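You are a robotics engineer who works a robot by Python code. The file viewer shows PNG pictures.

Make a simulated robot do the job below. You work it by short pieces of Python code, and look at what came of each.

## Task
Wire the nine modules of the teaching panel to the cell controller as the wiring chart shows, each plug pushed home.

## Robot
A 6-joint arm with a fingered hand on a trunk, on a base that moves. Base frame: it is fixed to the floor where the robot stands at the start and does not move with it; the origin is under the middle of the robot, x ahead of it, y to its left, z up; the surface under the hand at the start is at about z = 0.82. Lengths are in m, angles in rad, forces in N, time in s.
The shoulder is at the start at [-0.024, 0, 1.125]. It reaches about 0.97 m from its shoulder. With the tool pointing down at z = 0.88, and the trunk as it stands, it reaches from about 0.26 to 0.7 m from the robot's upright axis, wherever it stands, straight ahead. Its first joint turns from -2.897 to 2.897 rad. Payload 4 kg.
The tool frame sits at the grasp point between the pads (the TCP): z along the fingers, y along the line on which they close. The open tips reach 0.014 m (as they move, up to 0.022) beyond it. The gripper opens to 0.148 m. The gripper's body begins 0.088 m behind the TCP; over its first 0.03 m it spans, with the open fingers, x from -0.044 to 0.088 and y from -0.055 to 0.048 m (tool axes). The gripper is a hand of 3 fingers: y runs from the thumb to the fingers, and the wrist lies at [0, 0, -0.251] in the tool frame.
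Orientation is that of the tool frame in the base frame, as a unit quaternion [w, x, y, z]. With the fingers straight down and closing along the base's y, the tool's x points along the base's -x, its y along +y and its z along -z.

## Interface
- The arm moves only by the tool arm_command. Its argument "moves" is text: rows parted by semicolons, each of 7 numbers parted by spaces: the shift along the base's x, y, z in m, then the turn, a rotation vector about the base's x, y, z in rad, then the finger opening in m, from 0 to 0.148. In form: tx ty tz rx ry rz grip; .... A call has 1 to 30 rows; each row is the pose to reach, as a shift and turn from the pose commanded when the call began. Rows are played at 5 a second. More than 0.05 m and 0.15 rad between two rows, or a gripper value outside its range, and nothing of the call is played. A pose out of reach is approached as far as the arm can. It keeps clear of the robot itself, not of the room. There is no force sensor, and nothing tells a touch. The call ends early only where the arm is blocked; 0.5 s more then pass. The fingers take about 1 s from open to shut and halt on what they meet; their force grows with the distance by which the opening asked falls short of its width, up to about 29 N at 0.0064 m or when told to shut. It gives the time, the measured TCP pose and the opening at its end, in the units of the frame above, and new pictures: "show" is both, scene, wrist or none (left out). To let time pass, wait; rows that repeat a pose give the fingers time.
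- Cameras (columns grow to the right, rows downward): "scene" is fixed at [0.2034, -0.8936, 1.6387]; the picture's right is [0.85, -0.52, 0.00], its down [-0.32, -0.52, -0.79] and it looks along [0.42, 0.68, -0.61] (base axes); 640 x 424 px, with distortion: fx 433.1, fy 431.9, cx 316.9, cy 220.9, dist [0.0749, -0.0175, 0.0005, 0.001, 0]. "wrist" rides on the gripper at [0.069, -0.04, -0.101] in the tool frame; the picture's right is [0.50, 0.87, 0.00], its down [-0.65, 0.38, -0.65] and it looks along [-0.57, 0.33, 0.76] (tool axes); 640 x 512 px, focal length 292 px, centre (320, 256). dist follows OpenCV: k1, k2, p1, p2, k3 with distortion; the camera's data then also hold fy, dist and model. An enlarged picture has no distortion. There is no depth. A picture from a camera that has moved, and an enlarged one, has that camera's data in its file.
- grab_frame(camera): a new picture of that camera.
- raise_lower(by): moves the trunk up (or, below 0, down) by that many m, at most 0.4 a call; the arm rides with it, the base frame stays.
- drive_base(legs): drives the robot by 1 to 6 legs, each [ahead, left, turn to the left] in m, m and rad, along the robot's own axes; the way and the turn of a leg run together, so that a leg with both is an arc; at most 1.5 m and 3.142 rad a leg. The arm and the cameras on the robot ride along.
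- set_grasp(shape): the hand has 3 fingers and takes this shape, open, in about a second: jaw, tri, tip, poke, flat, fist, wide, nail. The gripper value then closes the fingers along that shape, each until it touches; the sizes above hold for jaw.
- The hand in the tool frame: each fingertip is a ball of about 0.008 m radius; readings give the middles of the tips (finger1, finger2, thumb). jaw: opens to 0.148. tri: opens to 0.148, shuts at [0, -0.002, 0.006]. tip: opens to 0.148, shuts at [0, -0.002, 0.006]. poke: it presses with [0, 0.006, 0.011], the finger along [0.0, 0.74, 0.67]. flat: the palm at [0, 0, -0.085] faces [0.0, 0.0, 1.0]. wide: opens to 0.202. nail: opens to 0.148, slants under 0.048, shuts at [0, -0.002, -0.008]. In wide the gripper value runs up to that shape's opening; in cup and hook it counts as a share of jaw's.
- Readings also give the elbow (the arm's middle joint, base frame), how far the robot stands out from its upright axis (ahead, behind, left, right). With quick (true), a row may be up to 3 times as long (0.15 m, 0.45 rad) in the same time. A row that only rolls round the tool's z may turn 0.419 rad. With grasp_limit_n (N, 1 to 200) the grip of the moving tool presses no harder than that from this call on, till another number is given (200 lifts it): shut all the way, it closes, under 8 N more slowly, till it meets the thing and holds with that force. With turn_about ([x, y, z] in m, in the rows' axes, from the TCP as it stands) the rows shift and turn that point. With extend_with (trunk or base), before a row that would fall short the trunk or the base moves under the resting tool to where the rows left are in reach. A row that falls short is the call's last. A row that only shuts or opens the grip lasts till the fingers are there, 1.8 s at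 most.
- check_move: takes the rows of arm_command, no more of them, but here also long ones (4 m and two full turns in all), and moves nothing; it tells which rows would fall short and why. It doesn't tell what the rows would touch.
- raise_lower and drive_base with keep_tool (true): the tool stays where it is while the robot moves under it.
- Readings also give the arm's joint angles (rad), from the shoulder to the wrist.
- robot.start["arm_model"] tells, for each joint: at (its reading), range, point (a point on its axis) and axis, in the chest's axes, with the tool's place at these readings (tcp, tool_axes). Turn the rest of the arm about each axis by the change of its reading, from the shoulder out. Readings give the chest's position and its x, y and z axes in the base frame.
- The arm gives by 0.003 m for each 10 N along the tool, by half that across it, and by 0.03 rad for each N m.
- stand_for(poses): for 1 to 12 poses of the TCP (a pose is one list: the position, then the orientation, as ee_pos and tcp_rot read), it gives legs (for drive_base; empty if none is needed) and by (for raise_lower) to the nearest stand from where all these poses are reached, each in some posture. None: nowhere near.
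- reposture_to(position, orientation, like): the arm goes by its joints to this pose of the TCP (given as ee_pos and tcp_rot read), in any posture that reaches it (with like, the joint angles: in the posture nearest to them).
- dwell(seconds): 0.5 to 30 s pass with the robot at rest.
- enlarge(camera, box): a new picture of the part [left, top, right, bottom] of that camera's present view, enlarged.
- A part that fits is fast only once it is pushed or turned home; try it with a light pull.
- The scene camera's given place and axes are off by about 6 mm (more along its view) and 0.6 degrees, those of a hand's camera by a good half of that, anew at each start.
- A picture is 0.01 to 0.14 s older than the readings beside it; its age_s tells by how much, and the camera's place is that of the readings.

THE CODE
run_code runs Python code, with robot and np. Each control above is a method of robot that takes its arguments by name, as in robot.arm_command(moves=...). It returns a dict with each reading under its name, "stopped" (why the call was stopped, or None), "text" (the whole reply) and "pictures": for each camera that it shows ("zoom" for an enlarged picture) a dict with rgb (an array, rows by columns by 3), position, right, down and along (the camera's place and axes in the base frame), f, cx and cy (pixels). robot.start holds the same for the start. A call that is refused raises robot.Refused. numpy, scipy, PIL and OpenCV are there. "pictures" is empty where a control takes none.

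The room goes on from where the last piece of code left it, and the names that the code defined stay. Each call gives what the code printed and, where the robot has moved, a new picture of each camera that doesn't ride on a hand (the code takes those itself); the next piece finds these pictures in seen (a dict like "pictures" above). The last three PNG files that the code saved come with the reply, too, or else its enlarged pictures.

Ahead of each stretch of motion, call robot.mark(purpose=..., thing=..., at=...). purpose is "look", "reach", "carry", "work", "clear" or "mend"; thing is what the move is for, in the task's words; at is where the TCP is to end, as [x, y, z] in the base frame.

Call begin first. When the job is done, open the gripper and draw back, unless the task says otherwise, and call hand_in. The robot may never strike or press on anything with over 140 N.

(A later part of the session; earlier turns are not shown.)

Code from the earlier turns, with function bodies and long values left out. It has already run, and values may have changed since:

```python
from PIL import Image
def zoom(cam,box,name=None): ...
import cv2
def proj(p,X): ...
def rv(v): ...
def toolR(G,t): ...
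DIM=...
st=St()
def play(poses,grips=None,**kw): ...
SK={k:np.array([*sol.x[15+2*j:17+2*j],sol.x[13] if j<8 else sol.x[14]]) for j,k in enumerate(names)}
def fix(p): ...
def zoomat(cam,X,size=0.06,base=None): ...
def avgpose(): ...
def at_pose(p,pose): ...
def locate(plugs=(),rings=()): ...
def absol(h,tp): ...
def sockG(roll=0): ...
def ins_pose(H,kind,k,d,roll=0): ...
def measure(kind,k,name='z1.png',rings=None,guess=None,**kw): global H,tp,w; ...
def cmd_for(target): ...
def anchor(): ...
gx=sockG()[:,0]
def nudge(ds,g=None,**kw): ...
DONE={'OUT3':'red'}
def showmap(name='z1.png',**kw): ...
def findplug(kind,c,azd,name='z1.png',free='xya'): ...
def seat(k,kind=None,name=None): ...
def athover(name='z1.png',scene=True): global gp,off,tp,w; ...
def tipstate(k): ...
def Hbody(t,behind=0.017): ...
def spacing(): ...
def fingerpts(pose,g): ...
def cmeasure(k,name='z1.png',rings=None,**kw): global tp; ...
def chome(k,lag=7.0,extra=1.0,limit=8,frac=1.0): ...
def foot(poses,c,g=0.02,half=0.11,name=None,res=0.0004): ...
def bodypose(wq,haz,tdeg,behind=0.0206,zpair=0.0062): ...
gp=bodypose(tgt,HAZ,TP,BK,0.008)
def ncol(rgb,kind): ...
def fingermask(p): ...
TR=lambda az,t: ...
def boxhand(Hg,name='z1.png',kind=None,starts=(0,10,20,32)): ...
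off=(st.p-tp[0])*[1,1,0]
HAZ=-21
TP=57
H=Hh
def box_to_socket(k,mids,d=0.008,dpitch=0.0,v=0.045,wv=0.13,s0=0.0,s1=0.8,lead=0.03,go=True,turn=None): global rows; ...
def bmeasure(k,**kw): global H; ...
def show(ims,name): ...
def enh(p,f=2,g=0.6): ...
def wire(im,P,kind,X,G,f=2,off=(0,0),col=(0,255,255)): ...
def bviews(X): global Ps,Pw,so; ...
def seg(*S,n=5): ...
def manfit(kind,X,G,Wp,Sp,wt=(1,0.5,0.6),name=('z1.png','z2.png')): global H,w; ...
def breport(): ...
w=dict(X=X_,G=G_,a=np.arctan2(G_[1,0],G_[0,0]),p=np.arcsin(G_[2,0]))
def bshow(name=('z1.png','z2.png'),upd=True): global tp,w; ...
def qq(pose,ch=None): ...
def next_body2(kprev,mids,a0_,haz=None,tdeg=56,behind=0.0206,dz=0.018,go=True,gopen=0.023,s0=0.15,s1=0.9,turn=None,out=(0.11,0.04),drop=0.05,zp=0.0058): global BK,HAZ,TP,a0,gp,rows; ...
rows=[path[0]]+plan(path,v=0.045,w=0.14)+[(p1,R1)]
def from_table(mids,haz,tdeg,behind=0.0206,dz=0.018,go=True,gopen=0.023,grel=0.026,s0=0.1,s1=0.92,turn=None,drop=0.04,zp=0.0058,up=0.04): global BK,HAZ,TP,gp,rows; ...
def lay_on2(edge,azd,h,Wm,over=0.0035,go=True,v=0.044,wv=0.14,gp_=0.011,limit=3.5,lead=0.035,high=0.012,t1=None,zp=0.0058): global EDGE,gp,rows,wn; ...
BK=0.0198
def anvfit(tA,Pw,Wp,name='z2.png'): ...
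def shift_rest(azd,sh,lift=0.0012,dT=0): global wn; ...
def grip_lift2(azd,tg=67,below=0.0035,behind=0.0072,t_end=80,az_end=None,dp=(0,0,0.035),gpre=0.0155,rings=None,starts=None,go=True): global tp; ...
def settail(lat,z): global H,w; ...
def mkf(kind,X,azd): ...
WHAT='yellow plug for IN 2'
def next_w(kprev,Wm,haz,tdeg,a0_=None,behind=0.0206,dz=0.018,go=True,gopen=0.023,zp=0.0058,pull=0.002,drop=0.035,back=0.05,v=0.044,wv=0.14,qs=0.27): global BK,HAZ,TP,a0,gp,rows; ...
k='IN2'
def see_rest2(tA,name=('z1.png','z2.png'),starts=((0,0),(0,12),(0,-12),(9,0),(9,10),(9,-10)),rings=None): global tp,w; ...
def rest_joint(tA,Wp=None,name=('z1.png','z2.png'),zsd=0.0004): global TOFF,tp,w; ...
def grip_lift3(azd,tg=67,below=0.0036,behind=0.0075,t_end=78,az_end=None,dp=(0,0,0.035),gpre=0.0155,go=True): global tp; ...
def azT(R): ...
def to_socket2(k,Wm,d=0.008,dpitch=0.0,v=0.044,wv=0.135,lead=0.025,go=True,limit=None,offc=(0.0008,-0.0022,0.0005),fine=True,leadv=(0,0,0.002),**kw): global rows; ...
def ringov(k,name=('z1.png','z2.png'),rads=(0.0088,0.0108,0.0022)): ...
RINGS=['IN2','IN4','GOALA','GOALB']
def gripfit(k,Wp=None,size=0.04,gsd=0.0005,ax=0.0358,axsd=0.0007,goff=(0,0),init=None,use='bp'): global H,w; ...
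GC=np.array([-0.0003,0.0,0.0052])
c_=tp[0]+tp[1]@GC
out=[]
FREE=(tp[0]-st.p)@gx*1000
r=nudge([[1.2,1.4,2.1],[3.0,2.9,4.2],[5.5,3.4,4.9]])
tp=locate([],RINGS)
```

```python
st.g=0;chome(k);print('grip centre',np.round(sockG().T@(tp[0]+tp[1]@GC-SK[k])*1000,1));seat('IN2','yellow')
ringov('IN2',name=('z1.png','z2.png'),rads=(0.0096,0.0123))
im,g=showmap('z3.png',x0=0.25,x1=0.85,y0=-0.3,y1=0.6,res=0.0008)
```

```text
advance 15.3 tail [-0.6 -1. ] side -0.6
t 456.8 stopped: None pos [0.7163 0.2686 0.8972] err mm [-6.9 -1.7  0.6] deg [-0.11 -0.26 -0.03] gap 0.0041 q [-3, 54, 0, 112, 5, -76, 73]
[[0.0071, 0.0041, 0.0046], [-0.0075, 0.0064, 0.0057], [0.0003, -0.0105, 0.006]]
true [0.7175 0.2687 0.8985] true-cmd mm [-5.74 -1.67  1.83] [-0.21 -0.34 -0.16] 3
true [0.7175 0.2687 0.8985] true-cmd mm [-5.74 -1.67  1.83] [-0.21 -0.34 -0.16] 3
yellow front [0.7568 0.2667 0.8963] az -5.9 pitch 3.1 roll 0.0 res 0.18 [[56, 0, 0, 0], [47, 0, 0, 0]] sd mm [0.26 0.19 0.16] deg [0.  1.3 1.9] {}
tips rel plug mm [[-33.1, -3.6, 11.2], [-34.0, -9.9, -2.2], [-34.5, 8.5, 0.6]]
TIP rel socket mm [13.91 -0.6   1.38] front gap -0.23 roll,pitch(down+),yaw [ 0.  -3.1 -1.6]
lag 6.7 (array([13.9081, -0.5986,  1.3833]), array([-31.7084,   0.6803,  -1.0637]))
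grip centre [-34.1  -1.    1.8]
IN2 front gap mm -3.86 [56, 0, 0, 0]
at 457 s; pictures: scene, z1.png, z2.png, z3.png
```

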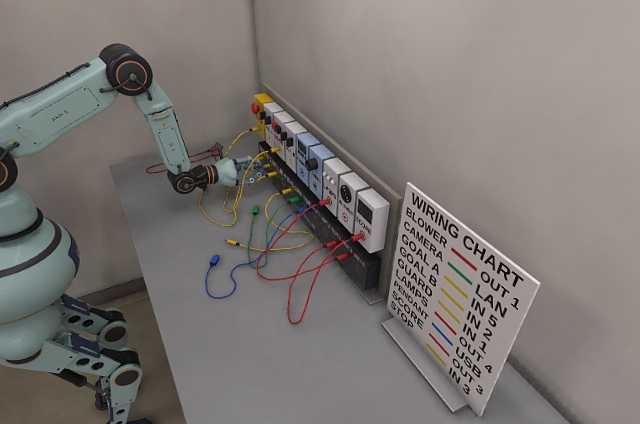

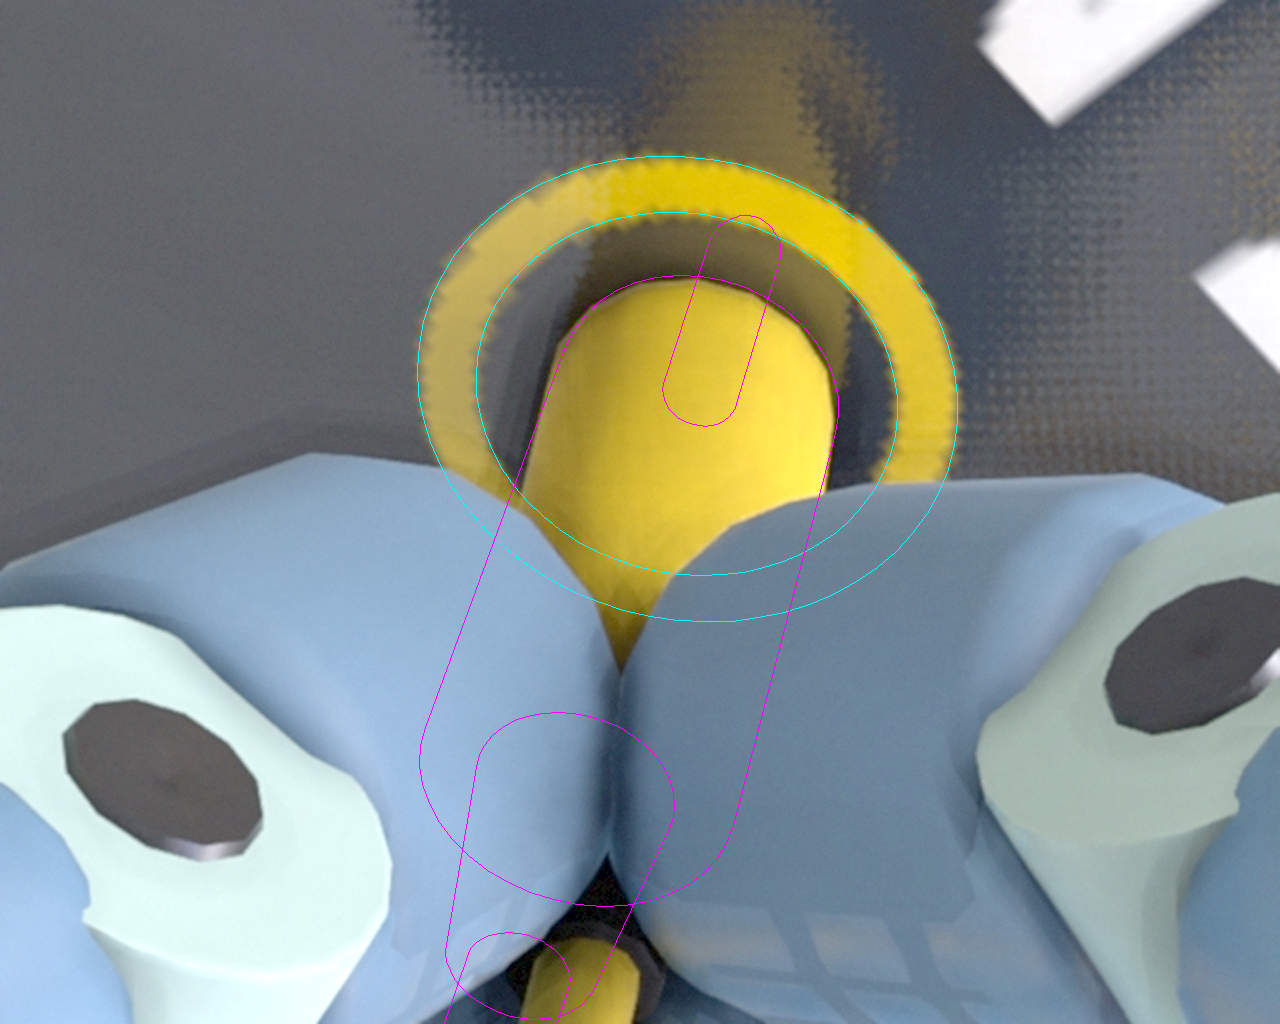

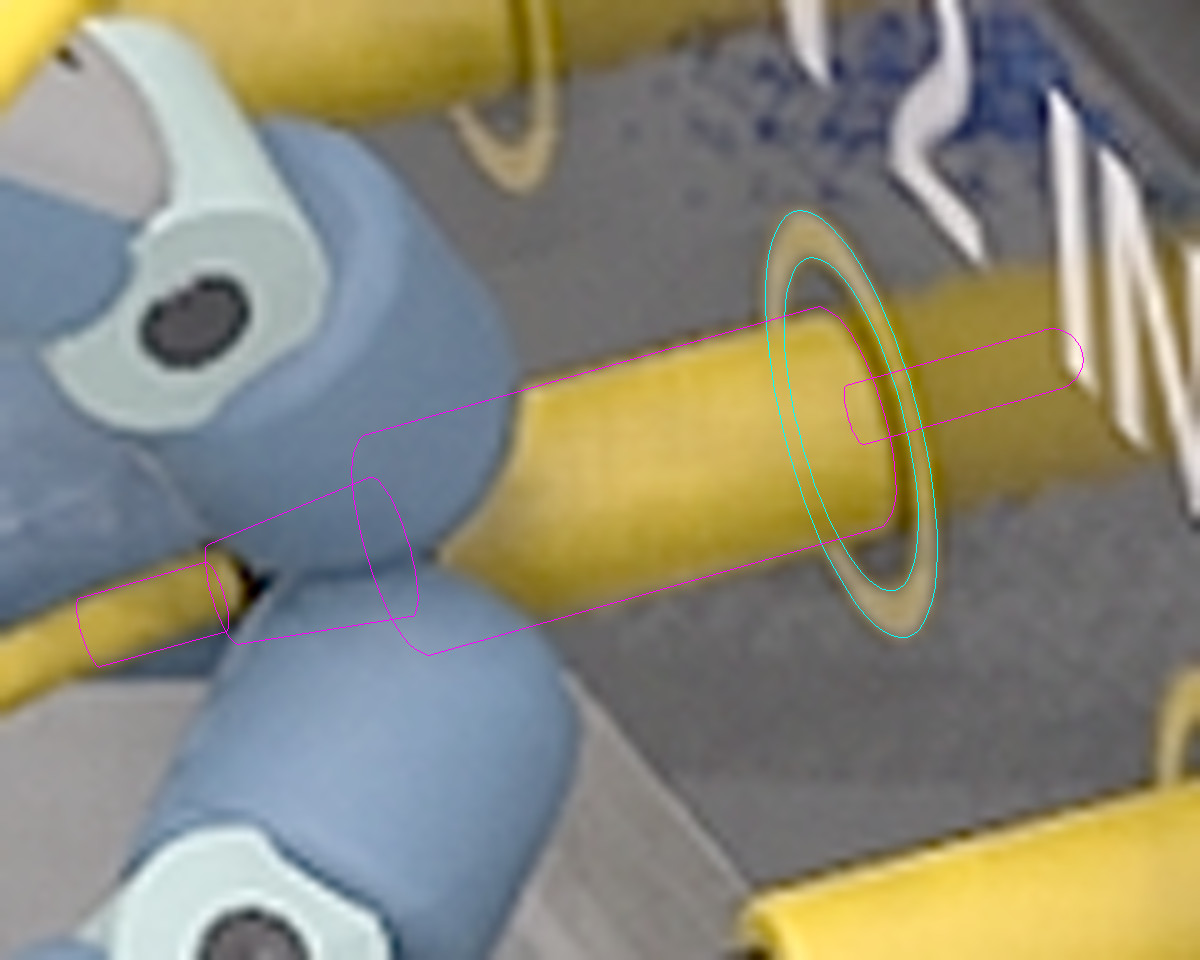

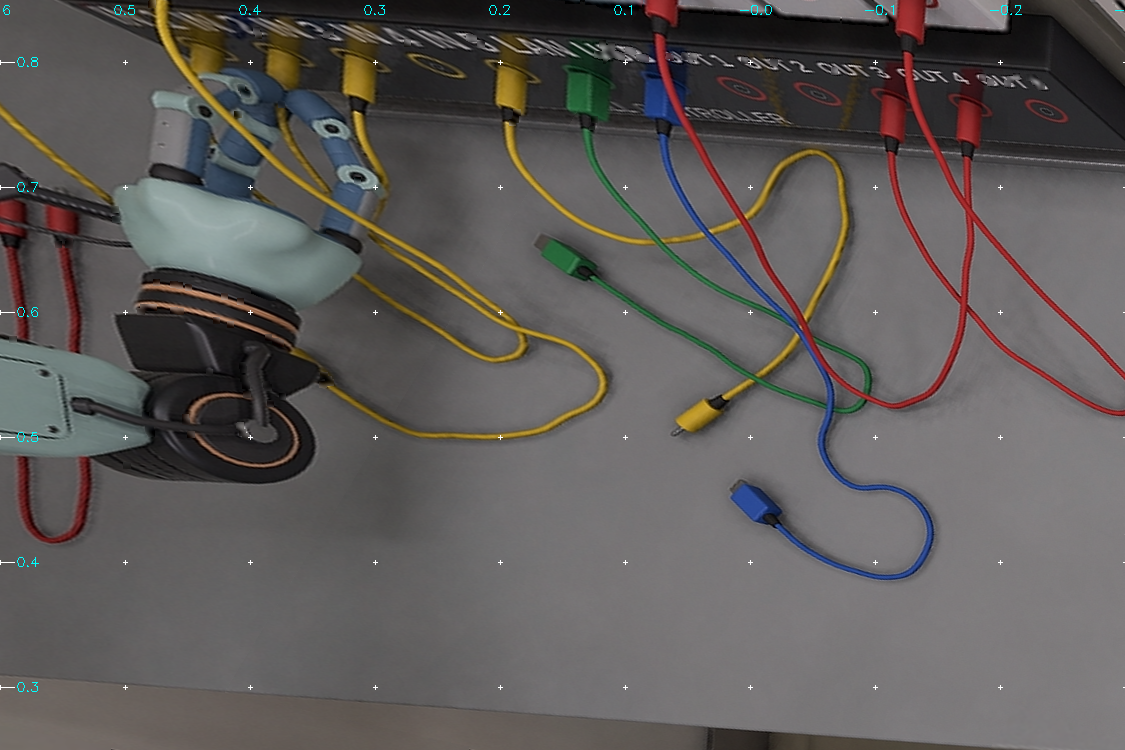

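```python
DONE['IN2']='yellow'
tgt=findplug('green',(0.643,0.147),55,'z1.png');WHAT='green plug for CAMERA'
Wm=[[0.615,0.272,0.93,-2,74],[0.575,0.235,0.972,8,66],[0.558,0.15,0.972,30,59],[0.585,0.10,0.925,49,55],[0.618,0.115,0.888,54,55]]
next_w('IN2',Wm,np.degrees(tgt['a']),55,behind=0.0175,go=False,gopen=0.025,drop=0.014)
foot([gp],(0.63,0.12),0.024,name='z2.png')
```

```text
green front [0.6501 0.1565 0.8274] az 54.6 pitch -0.0 roll 0.0 res 0.06 [[71, 0, 6, 0]] sd mm [0.23 0.1  0.01] deg [0.  0.  0.3] {}
q start [-4, 54, 0, 112, 6, -76, 73] end [29, 54, 0, 89, -102, -60, 96] min|q6| 55 limit margin 6 ikerr 0.0000
clear {'panel': (0.019, 'tips', 0.0), 'board': (0.059, 'tips', 0.0), 'plugs': (0.015, 'knuckle', 0.0), 'table': (0.043, 'palm', 0.0)}
15 rows
every row is in reach
[[0.693, 0.274, 0.899, -1], [0.652, 0.276, 0.909, -1], [0.616, 0.272, 0.929, -1], [0.592, 0.258, 0.953, 1], [0.577, 0.238, 0.97, 7], [0.567, 0.216, 0.979, 12], [0.561, 0.195, 0.981, 17], [0.558, 0.173, 0.979, 23], [0.558, 0.148, 0.971, 30], [0.564, 0.124, 0.958, 37], [0.575, 0.106, 0.939, 45], [0.598, 0.101, 0.908, 51], [0.624, 0.122, 0.884, 54], [0.64, 0.143, 0.866, 54], [0.64, 0.143, 0.853, 54]]
at 457 s; pictures: scene, z1.png, z2.png
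```

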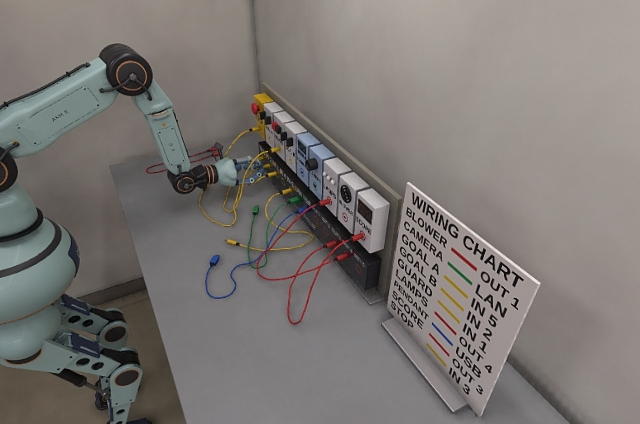

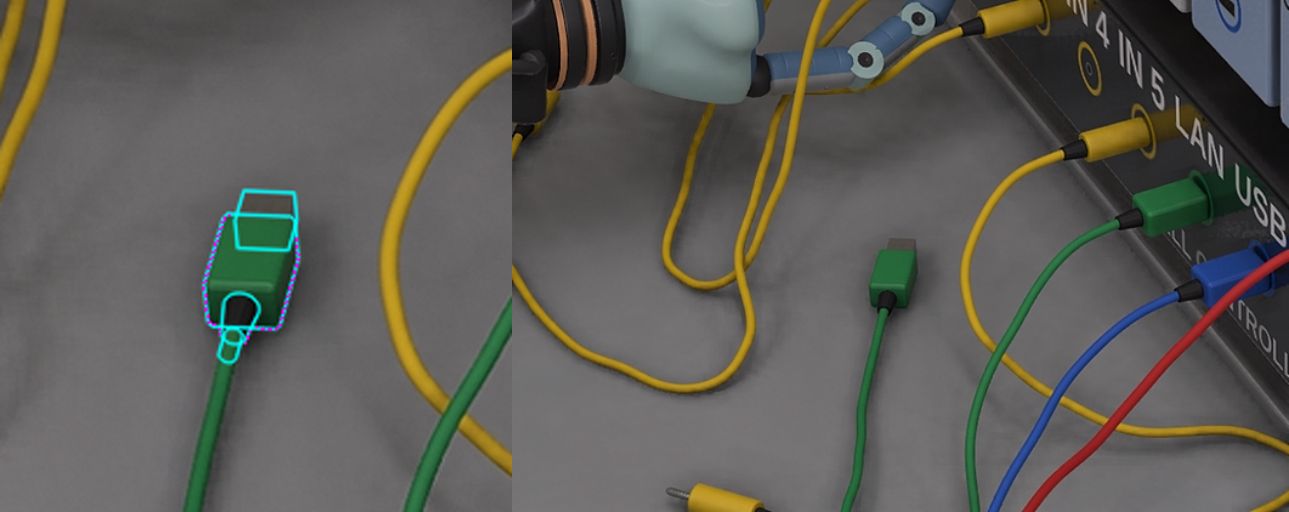

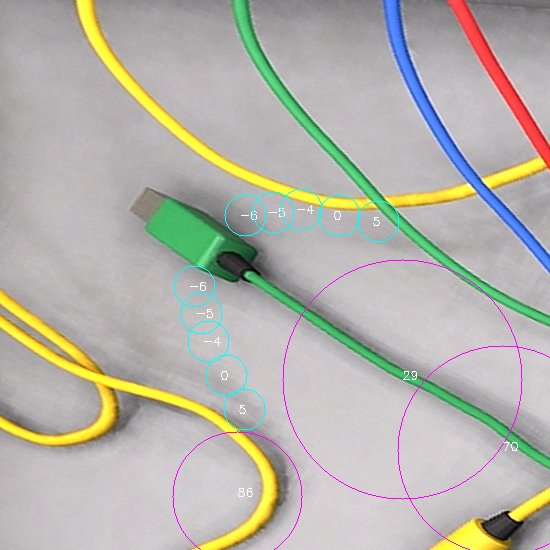

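```python
Ps=fix(zoom('scene',[278,135,363,206]));im=enh(Ps,2,0.8).copy();G=sockG();t_=np.linspace(0,2*np.pi,40)
def circ3(c,r_): return c+r_*(np.cos(t_)[:,None]*G[:,1]+np.sin(t_)[:,None]*G[:,2])
for ax_ in(0,0.026):
    cv2.polylines(im,[(proj(Ps,circ3(SK['CAMERA']+G@[-ax_,0,0.08],0.016))*2).astype(np.int32)],True,(0,255,255),1)
for z_ in(0.04,0.05,0.06,0.07):
    cv2.polylines(im,[(proj(Ps,np.array([SK['PENDANT']+G@[0,l_,z_] for l_ in(-0.03,0.03)]))*2).astype(np.int32)],False,(255,0,255),1)
Image.fromarray(im).save('z1.png')
p=robot.grab_frame(camera='wrist')['pictures']['wrist'];Image.fromarray(enh(p,2,0.7)).save('z2.png')
print(np.round(np.array(fingerpts((np.zeros(3),toolR(np.eye(3),np.radians(56))),0.017)[0])*1000,1))
```

```text
[[14.3  0.  10.5]
 [13.6  0.  16.1]
 [12.8  0.  21.7]
 [12.1  0.  27.4]
 [11.4  0.  33. ]
 [11.4  0.  33. ]
 [ 7.8  0.  40.2]
 [ 4.3  0.  47.4]
 [ 0.7  0.  54.7]
 [-2.9  0.  61.9]]
at 457 s; pictures: z1.png, z2.png
```

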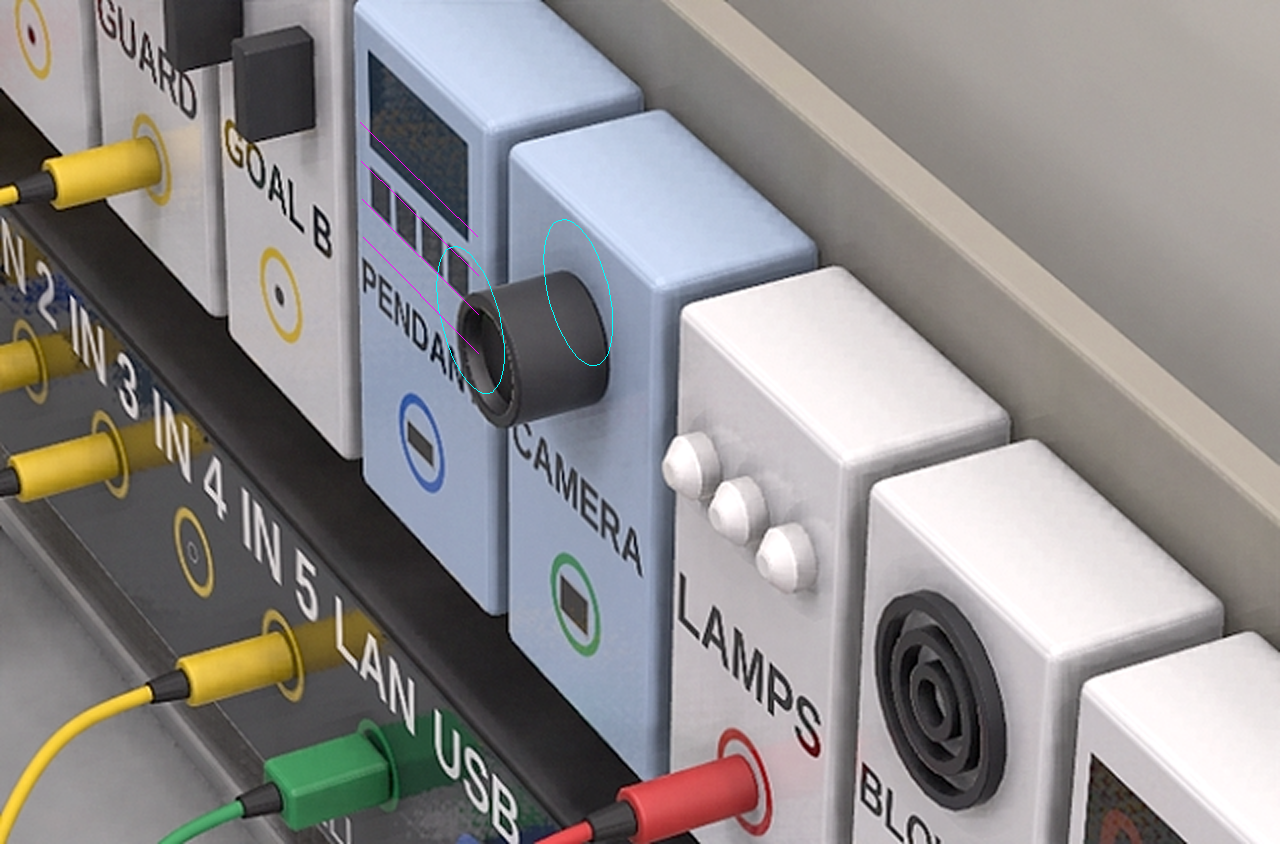

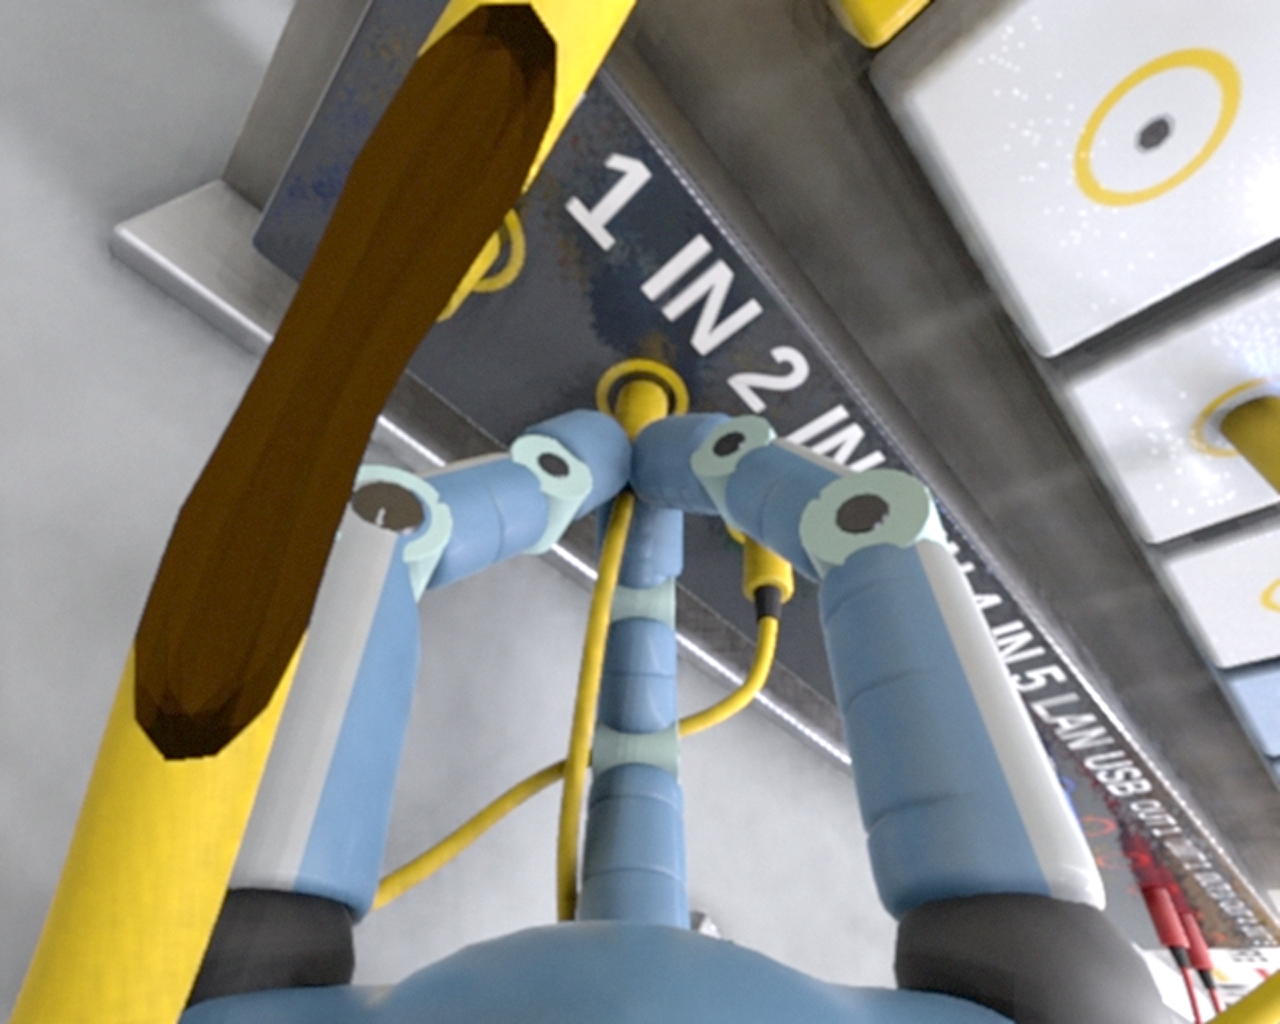

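```python
if next_w('IN2',Wm,np.degrees(tgt['a']),53,behind=0.0175,gopen=0.025,drop=0.016):
    im=seat('IN2');athover();show([im],'z2.png')
    im,g=showmap('z3.png',x0=0.25,x1=0.85,y0=-0.3,y1=0.6,res=0.0008)
```

```text
q start [-4, 54, 0, 112, 6, -76, 73] end [29, 53, 0, 90, -103, -59, 97] min|q6| 55 limit margin 6 ikerr 0.0000
clear {'panel': (0.019, 'tips', 0.0), 'board': (0.059, 'tips', 0.0), 'plugs': (0.015, 'knuckle', 0.0), 'table': (0.043, 'palm', 0.0)}
15 rows
every row is in reach
t 457.8 stopped: None pos [0.7143 0.2703 0.8965] err mm [ 0.2 -1.5 -0.1] deg [-0.13 -0.28 -0.19] gap 0.0031 q [-4, 54, 0, 112, 6, -76, 73]
t 462.1 stopped: None pos [0.6417 0.1414 0.8514] err mm [ 1.3 -1.4 -1.7] deg [ 0.36 -0.05  0.01] gap 0.0256 q [29, 53, 0, 90, -103, -59, 97]
IN2 front gap mm -0.20 [72, 0, 18, 0]
green front [0.649  0.1588 0.8274] az 54.6 pitch -0.0 roll 0.0 res 0.02 [[87, 0, 19, 0]] sd mm [0.09 0.09 0.01] deg [0.  0.  0.2] {}
green front [0.649  0.1588 0.8274] az 54.6 pitch -0.0 roll 0.0 res 0.00 [[0, 0, 0, 0]] sd mm [3.   3.   0.01] deg [0.  0.  8.6] {}
green front [0.6499 0.1569 0.8274] az 54.5 pitch -0.0 roll 0.0 res 0.02 [[87, 0, 19, 0]] sd mm [0.1  0.09 0.01] deg [0.  0.  0.2] {}
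true-cmd [ 1.2 -3.1 -0.5]
tips rel plug mm [[-1.4, -2.4, 37.9], [-19.8, -20.6, 13.3], [-18.6, 15.0, 13.7]]
at 462 s; pictures: scene, z1.png, z2.png, z3.png
```

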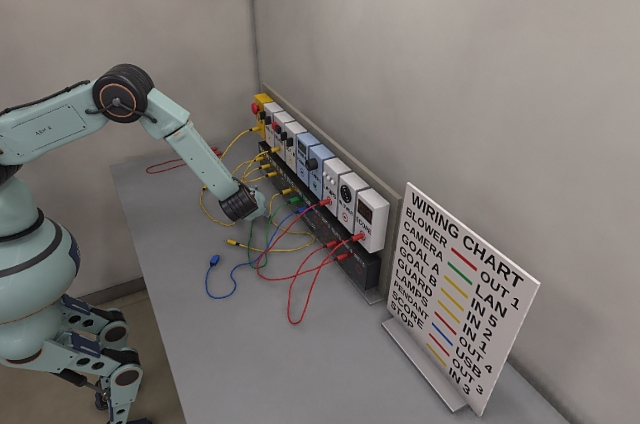

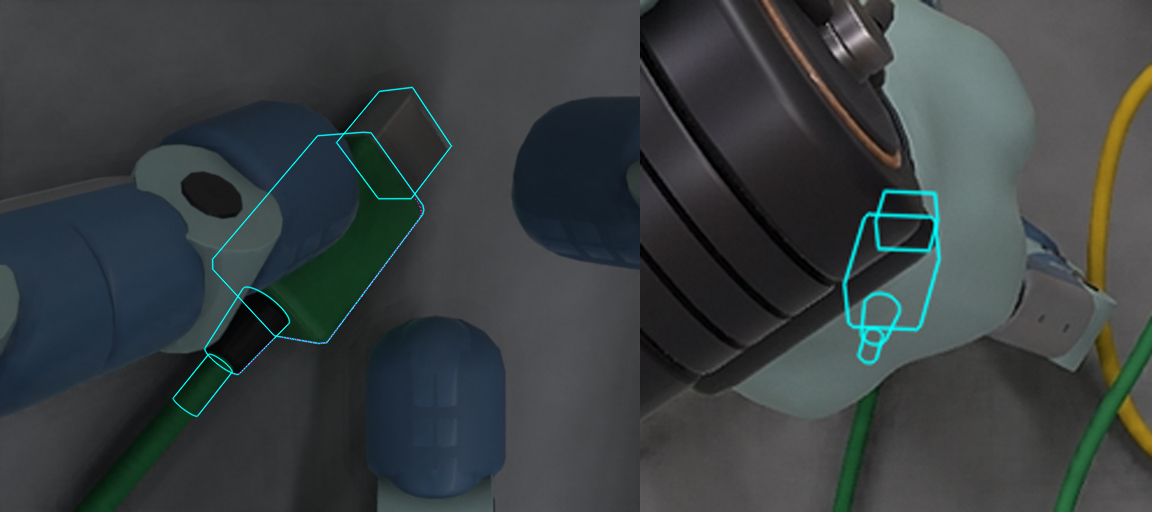

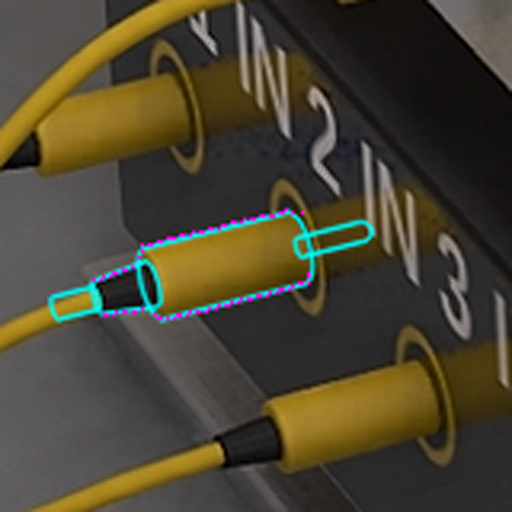

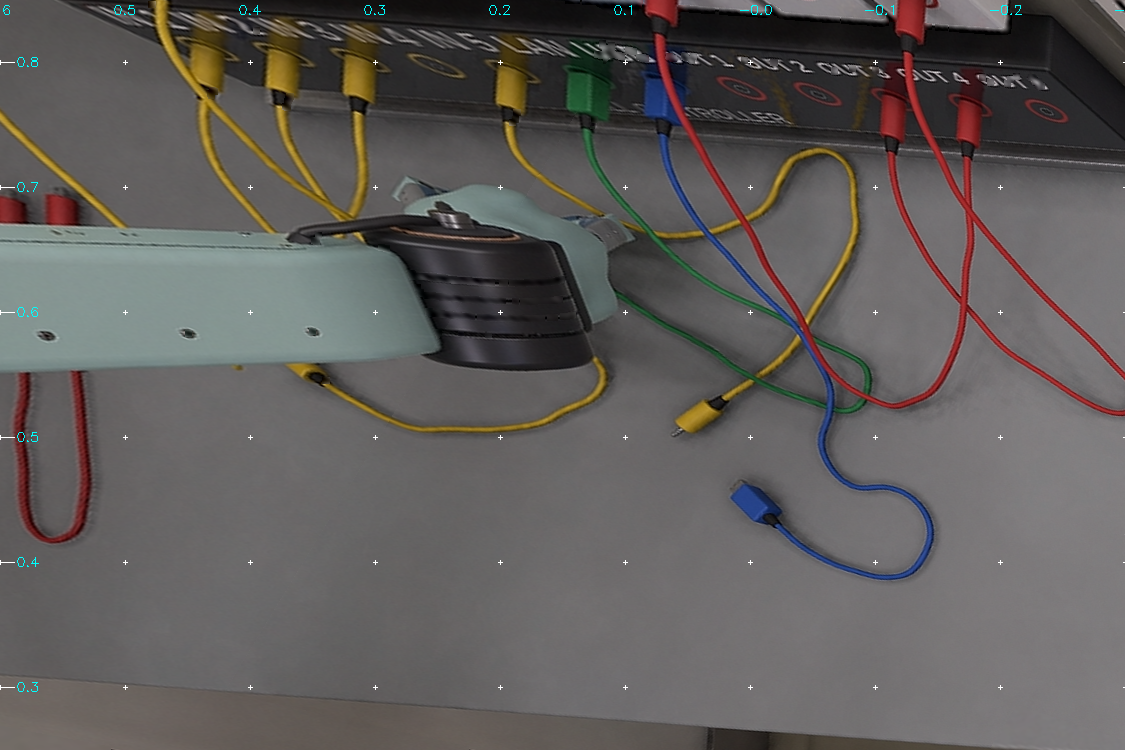

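```python
k='CAMERA';tA=findplug('blue',(0.448,-0.005),47,'z2.png');azA=np.degrees(tA['a'])
e=tA['X']-0.0277*tA['G'][:,0]+np.array([0.0005,0.0025,0])
Wm=[[0.63,0.128,0.872,54,53],[0.59,0.06,0.965,53,53],[0.53,-0.025,1.01,51,53],[0.455,-0.075,0.97,49,53],[0.408,-0.072,0.905,47,53]]
lay_on2(e,azA,0.013,Wm,go=False,over=0.004,gp_=0.013,limit=7,lead=0.03,high=0.014,v=0.044)
```

```text
blue front [0.4564 0.0052 0.8274] az 45.6 pitch -0.0 roll 0.0 res 0.16 [[91, 0, 11, 0]] sd mm [0.14 0.12 0.01] deg [0.  0.  0.3] {}
q start [29, 54, 0, 90, -102, -58, 95] end [56, 49, 0, 107, -111, -65, 80] min|q6| 58 limit margin 37 ikerr 0.0000
clear {'plugs': (0.054, 'knuckle', 0.06), 'table': (0.039, 'palm', 0.0)}
14 rows
every row is in reach [0.639  0.1463 0.8351] [ 0.4425 -0.007   0.8498]
[[0.639, 0.146, 0.842, 54], [0.634, 0.135, 0.86, 54], [0.622, 0.113, 0.896, 53], [0.608, 0.09, 0.93, 53], [0.592, 0.064, 0.961, 53], [0.574, 0.034, 0.987, 52], [0.552, 0.001, 1.005, 51], [0.524, -0.031, 1.009, 50], [0.491, -0.057, 0.997, 49], [0.459, -0.073, 0.974, 49], [0.429, -0.081, 0.943, 48], [0.408, -0.073, 0.907, 47], [0.412, -0.043, 0.877, 45], [0.43, -0.019, 0.86, 45], [0.439, -0.011, 0.855, 45], [0.442, -0.007, 0.85, 45]]
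at 462 s; pictures: scene, z2.png
```

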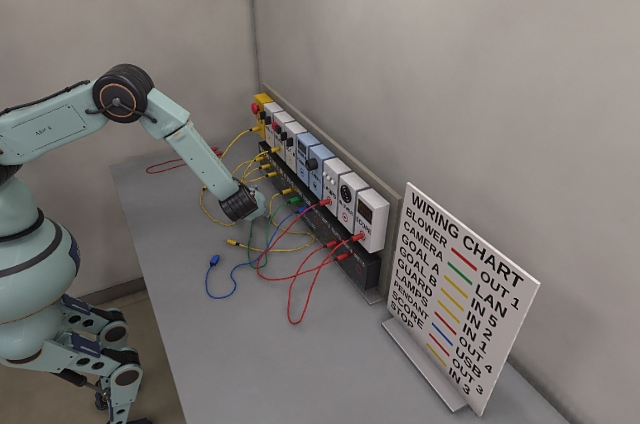

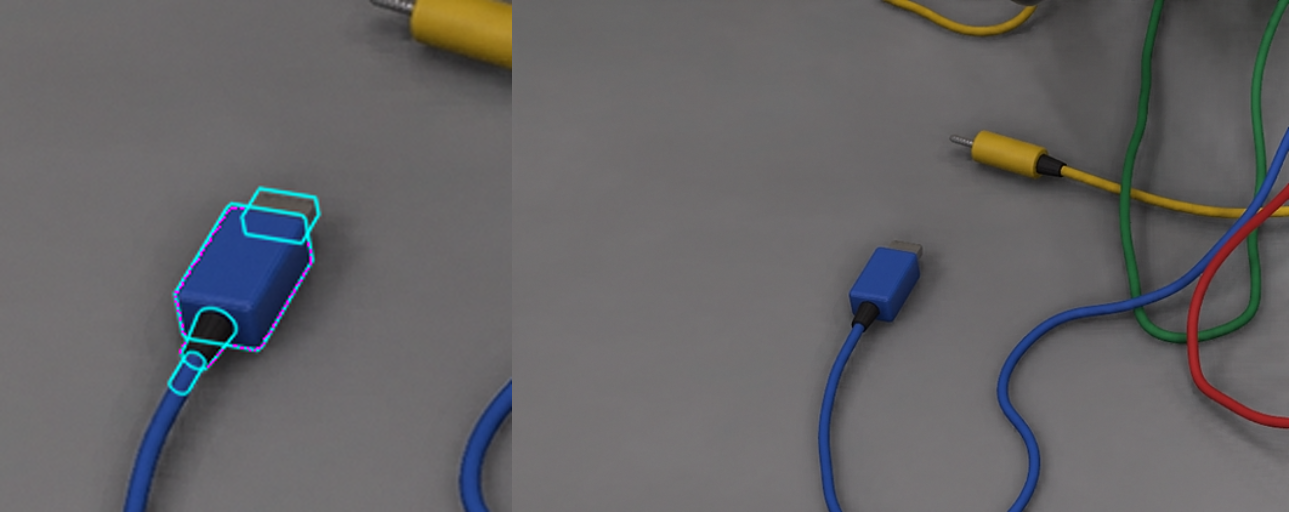

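```python
p0,R0=bodypose(w,HAZ,TP,BK,0.0058);p0=p0+off
robot.mark(purpose='reach',thing=WHAT,at=[float(x) for x in p0])
r=play([(p0+[0,0,z_],R0) for z_ in(0.012,0.004,0,0,0,0)],[0.025,0.025,0.022,0.013,0.013,0.013],grasp_limit_n=7);print(r['fingertips'],'spacing %.1f'%spacing())
if 26<spacing()<34:
    robot.mark(purpose='carry',thing=WHAT+': rest it with its tail free to regrip',at=[float(x) for x in rows[-1][0]])
    r=play(rows[:-2]);print(r['fingertips'],'spacing %.1f'%spacing())
    TOFF=np.array([0.001,-0.0005,0.0]);pose=avgpose();tp=(pose[0]+TOFF,pose[1])
    Pw=at_pose(zoomat('wrist',tA['X']-0.022*tA['G'][:,0],0.09),tp);Image.fromarray(wire(enh(Pw),Pw,'blue',tA['X'],tA['G'])).save('z1.png')
    im,g=showmap('z3.png',x0=0.25,x1=0.85,y0=-0.3,y1=0.6,res=0.0008)
```

```text
t 463.6 stopped: None pos [0.6377 0.1436 0.836 ] err mm [-1.3 -2.7  0.9] deg [0.2  0.15 0.23] gap 0.0213 q [29, 55, 0, 90, -103, -58, 95]
[[0.0064, 0.0038, 0.0015], [-0.0122, 0.0106, 0.0049], [-0.0005, -0.0138, 0.004]] spacing 27.1
t 466.9 stopped: None pos [ 0.4321 -0.0206  0.8598] err mm [ 2.1 -2.  -0.1] deg [0.05 0.03 0.3 ] gap 0.0171 q [58, 49, 0, 106, -113, -66, 81]
[[0.007, 0.0034, 0.0019], [-0.0132, 0.009, 0.0048], [-0.0001, -0.0158, 0.0063]] spacing 28.1
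at 467 s; pictures: scene, z1.png, z3.png
```

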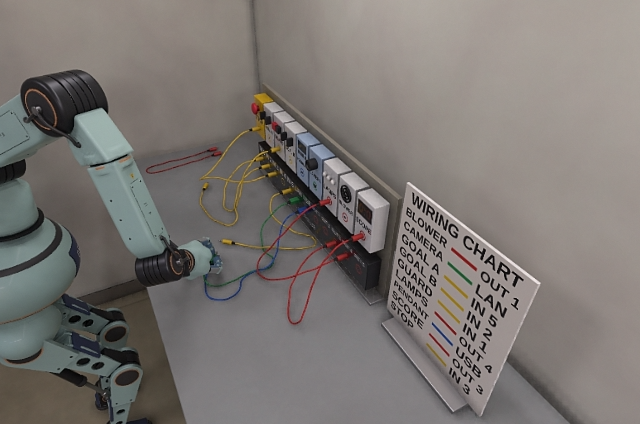

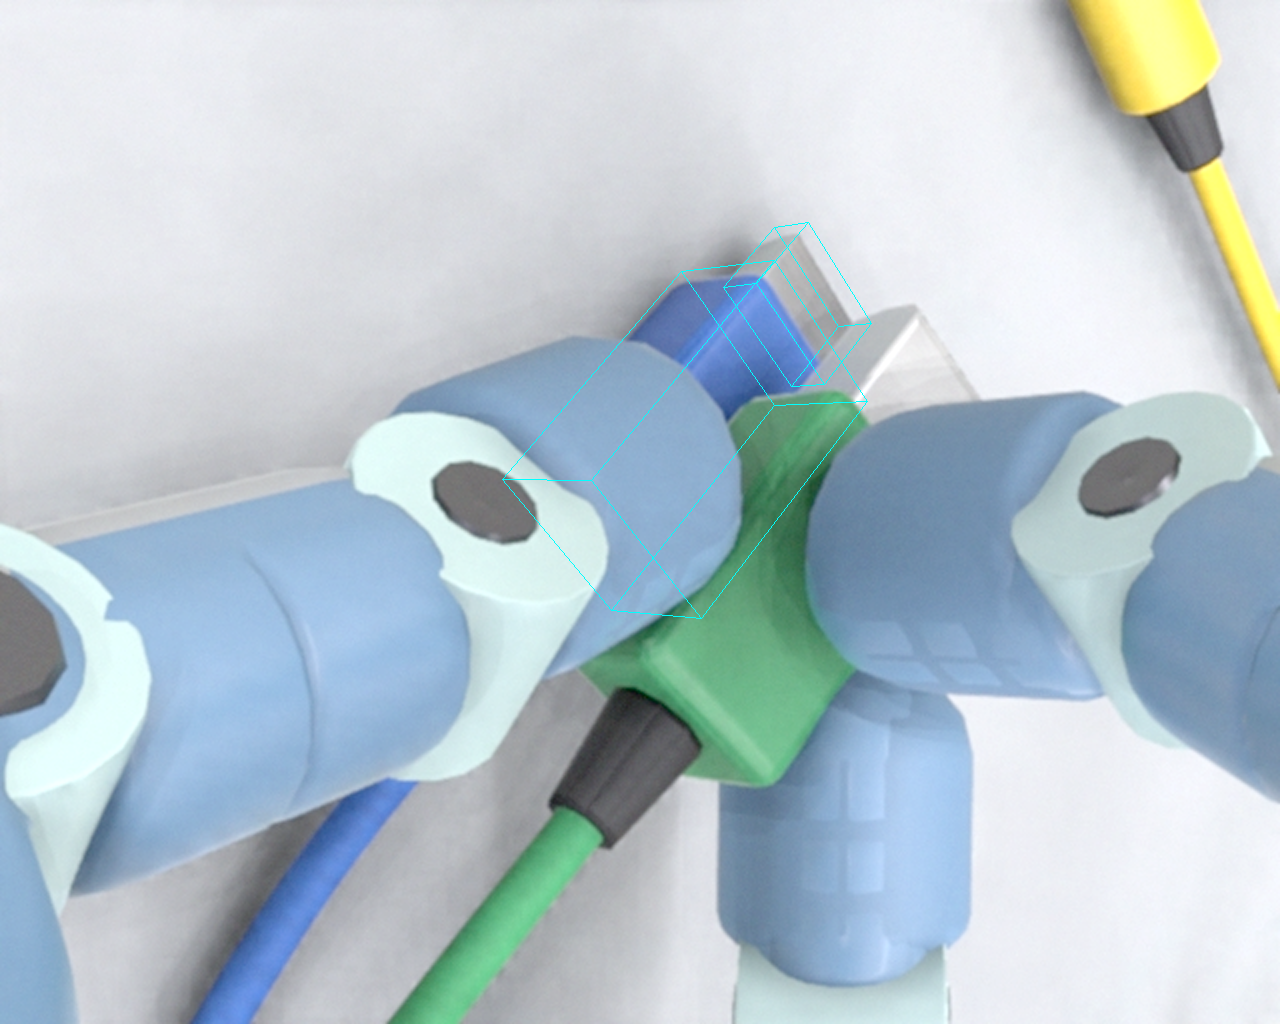

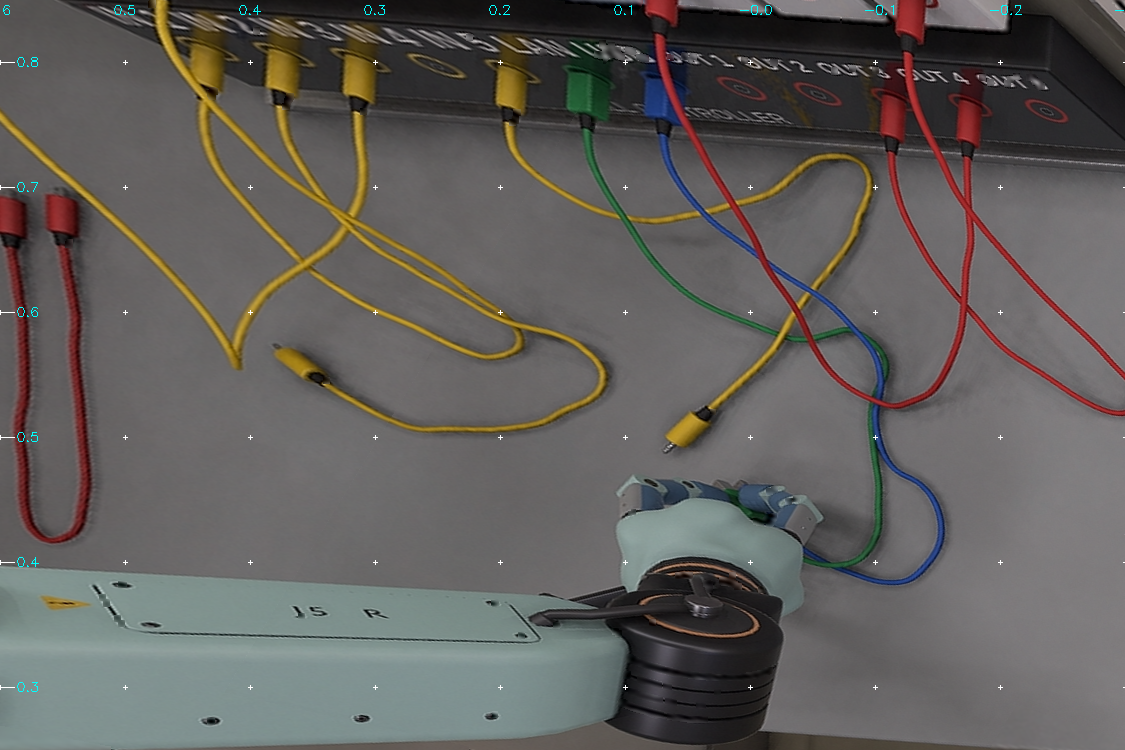

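```python
H=boxhand(Hbody(np.radians(53),0.0185),name='z1.png',starts=(0,7,14,-5))
X_,G_=absol(H,tp);w=dict(X=X_,G=G_,a=np.arctan2(G_[1,0],G_[0,0]),p=np.arcsin(G_[2,0]));cA=tA['X']-0.0139*tA['G'][:,0]
print(np.degrees([w['a'],w['p'],np.arctan2(G_[2,1],G_[2,2])]),[np.round((w['X']-s_*w['G'][:,0]-cA)@tA['G']*1000,1) for s_ in(0,0.0278)])
Image.fromarray(wire(wire(enh(Pw),Pw,'blue',tA['X'],tA['G']),Pw,'green',X_,G_)).save('z2.png')
```

```text
[94, 94, 94, 93] turn since pick (roll,pitch down,yaw) [-6.2  2.8 -1.8] tips [[-13.9, -0.5, 16.2], [-19.2, -14.1, 0.9], [-19.6, 13.9, 2.1]]
[43.7842 -2.6618 -6.1612] [array([-1.7, -1.4, 21.1]), array([-29.5,  -0.5,  22.4])]
at 467 s; pictures: z1.png, z2.png
```

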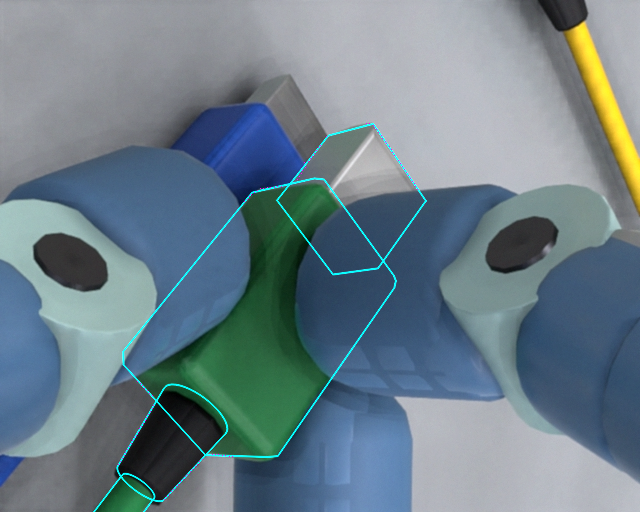

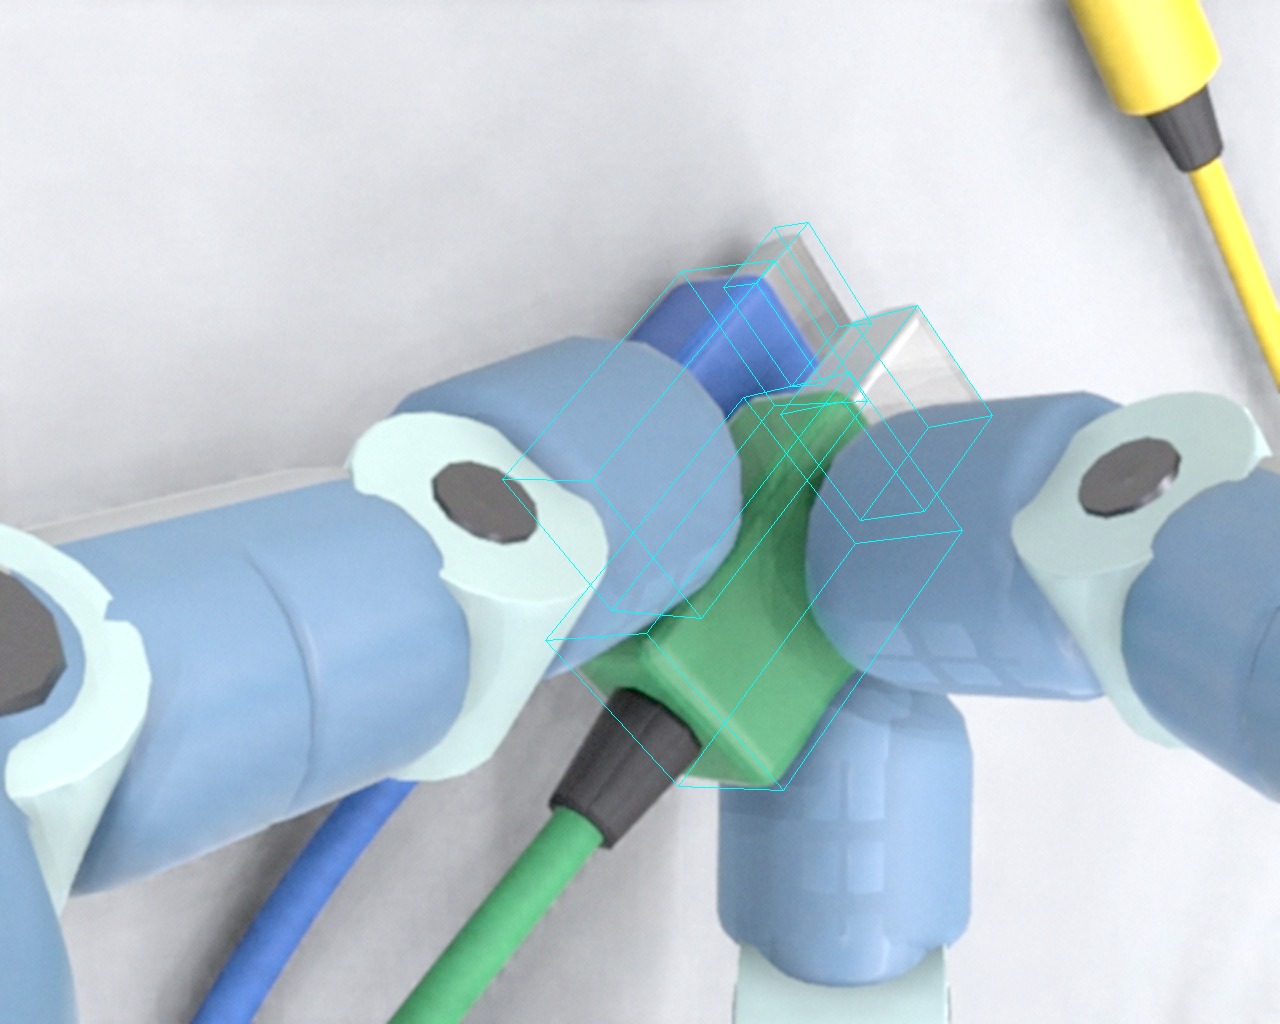

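```python
d_=tA['G']@np.array([0.0115,0.0008,0]);p_=st.p.copy()
r=play([(p_+d_*0.75+[0,0,-0.004],st.R),(p_+d_+[0,0,-0.0088],st.R)]);print(r['fingertips'])
pose=avgpose();tp=(pose[0]+TOFF,pose[1]);H=boxhand(H,name=None,starts=(0,4));X_,G_=absol(H,tp);w=dict(X=X_,G=G_,a=np.arctan2(G_[1,0],G_[0,0]),p=np.arcsin(G_[2,0])) if False else w
```

```text
t 467.6 stopped: None pos [ 0.4373 -0.0105  0.8517] err mm [-0.2 -0.6  0.6] deg [0.14 0.09 0.07] gap 0.0166 q [57, 50, 0, 107, -111, -65, 80]
[[0.0101, 0.0063, 0.0036], [-0.0134, 0.0085, 0.0056], [-0.0001, -0.0158, 0.0063]]
[100, 100] turn since pick (roll,pitch down,yaw) [-0.1 -0.6 -0.2] tips [[-10.2, -1.1, 19.7], [-19.1, -13.2, 1.3], [-19.9, 14.4, 3.4]]
at 468 s; pictures: scene, 3659_zoom.png
```

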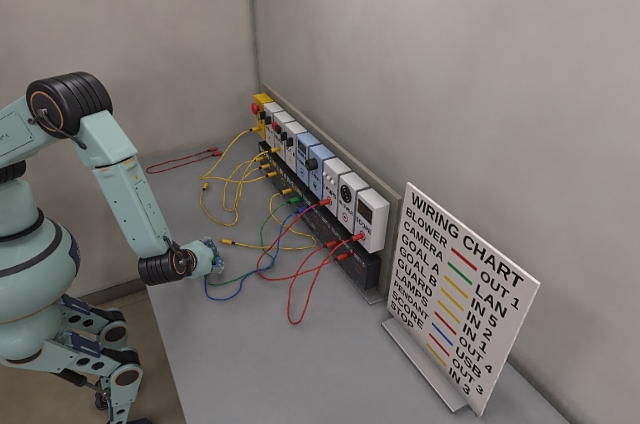

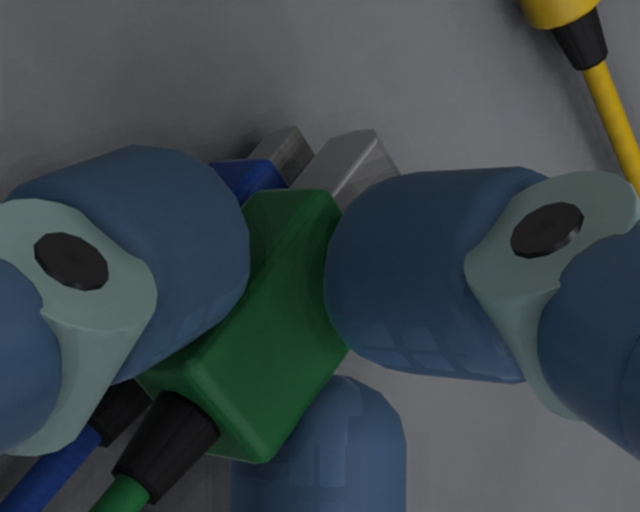

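```python
def setw(X_,G_):
    global w
    w=dict(X=X_,G=G_,a=np.arctan2(G_[1,0],G_[0,0]),p=np.arcsin(G_[2,0]))
setw(*absol(H,tp));print(np.degrees([w['a'],w['p'],np.arctan2(w['G'][2,1],w['G'][2,2])]),[np.round((w['X']-s_*w['G'][:,0]-cA)@tA['G']*1000,1) for s_ in(0,0.0278)])
Pw=at_pose(zoomat('wrist',cA,0.07),tp);Image.fromarray(wire(wire(enh(Pw),Pw,'blue',tA['X'],tA['G']),Pw,'green',w['X'],w['G'])).save('z2.png')
```

```text
[43.5647 -2.0251 -6.1912] [array([ 9. , -0.4, 11.6]), array([-18.8,   0.5,  12.6])]
at 468 s; pictures: z2.png
```

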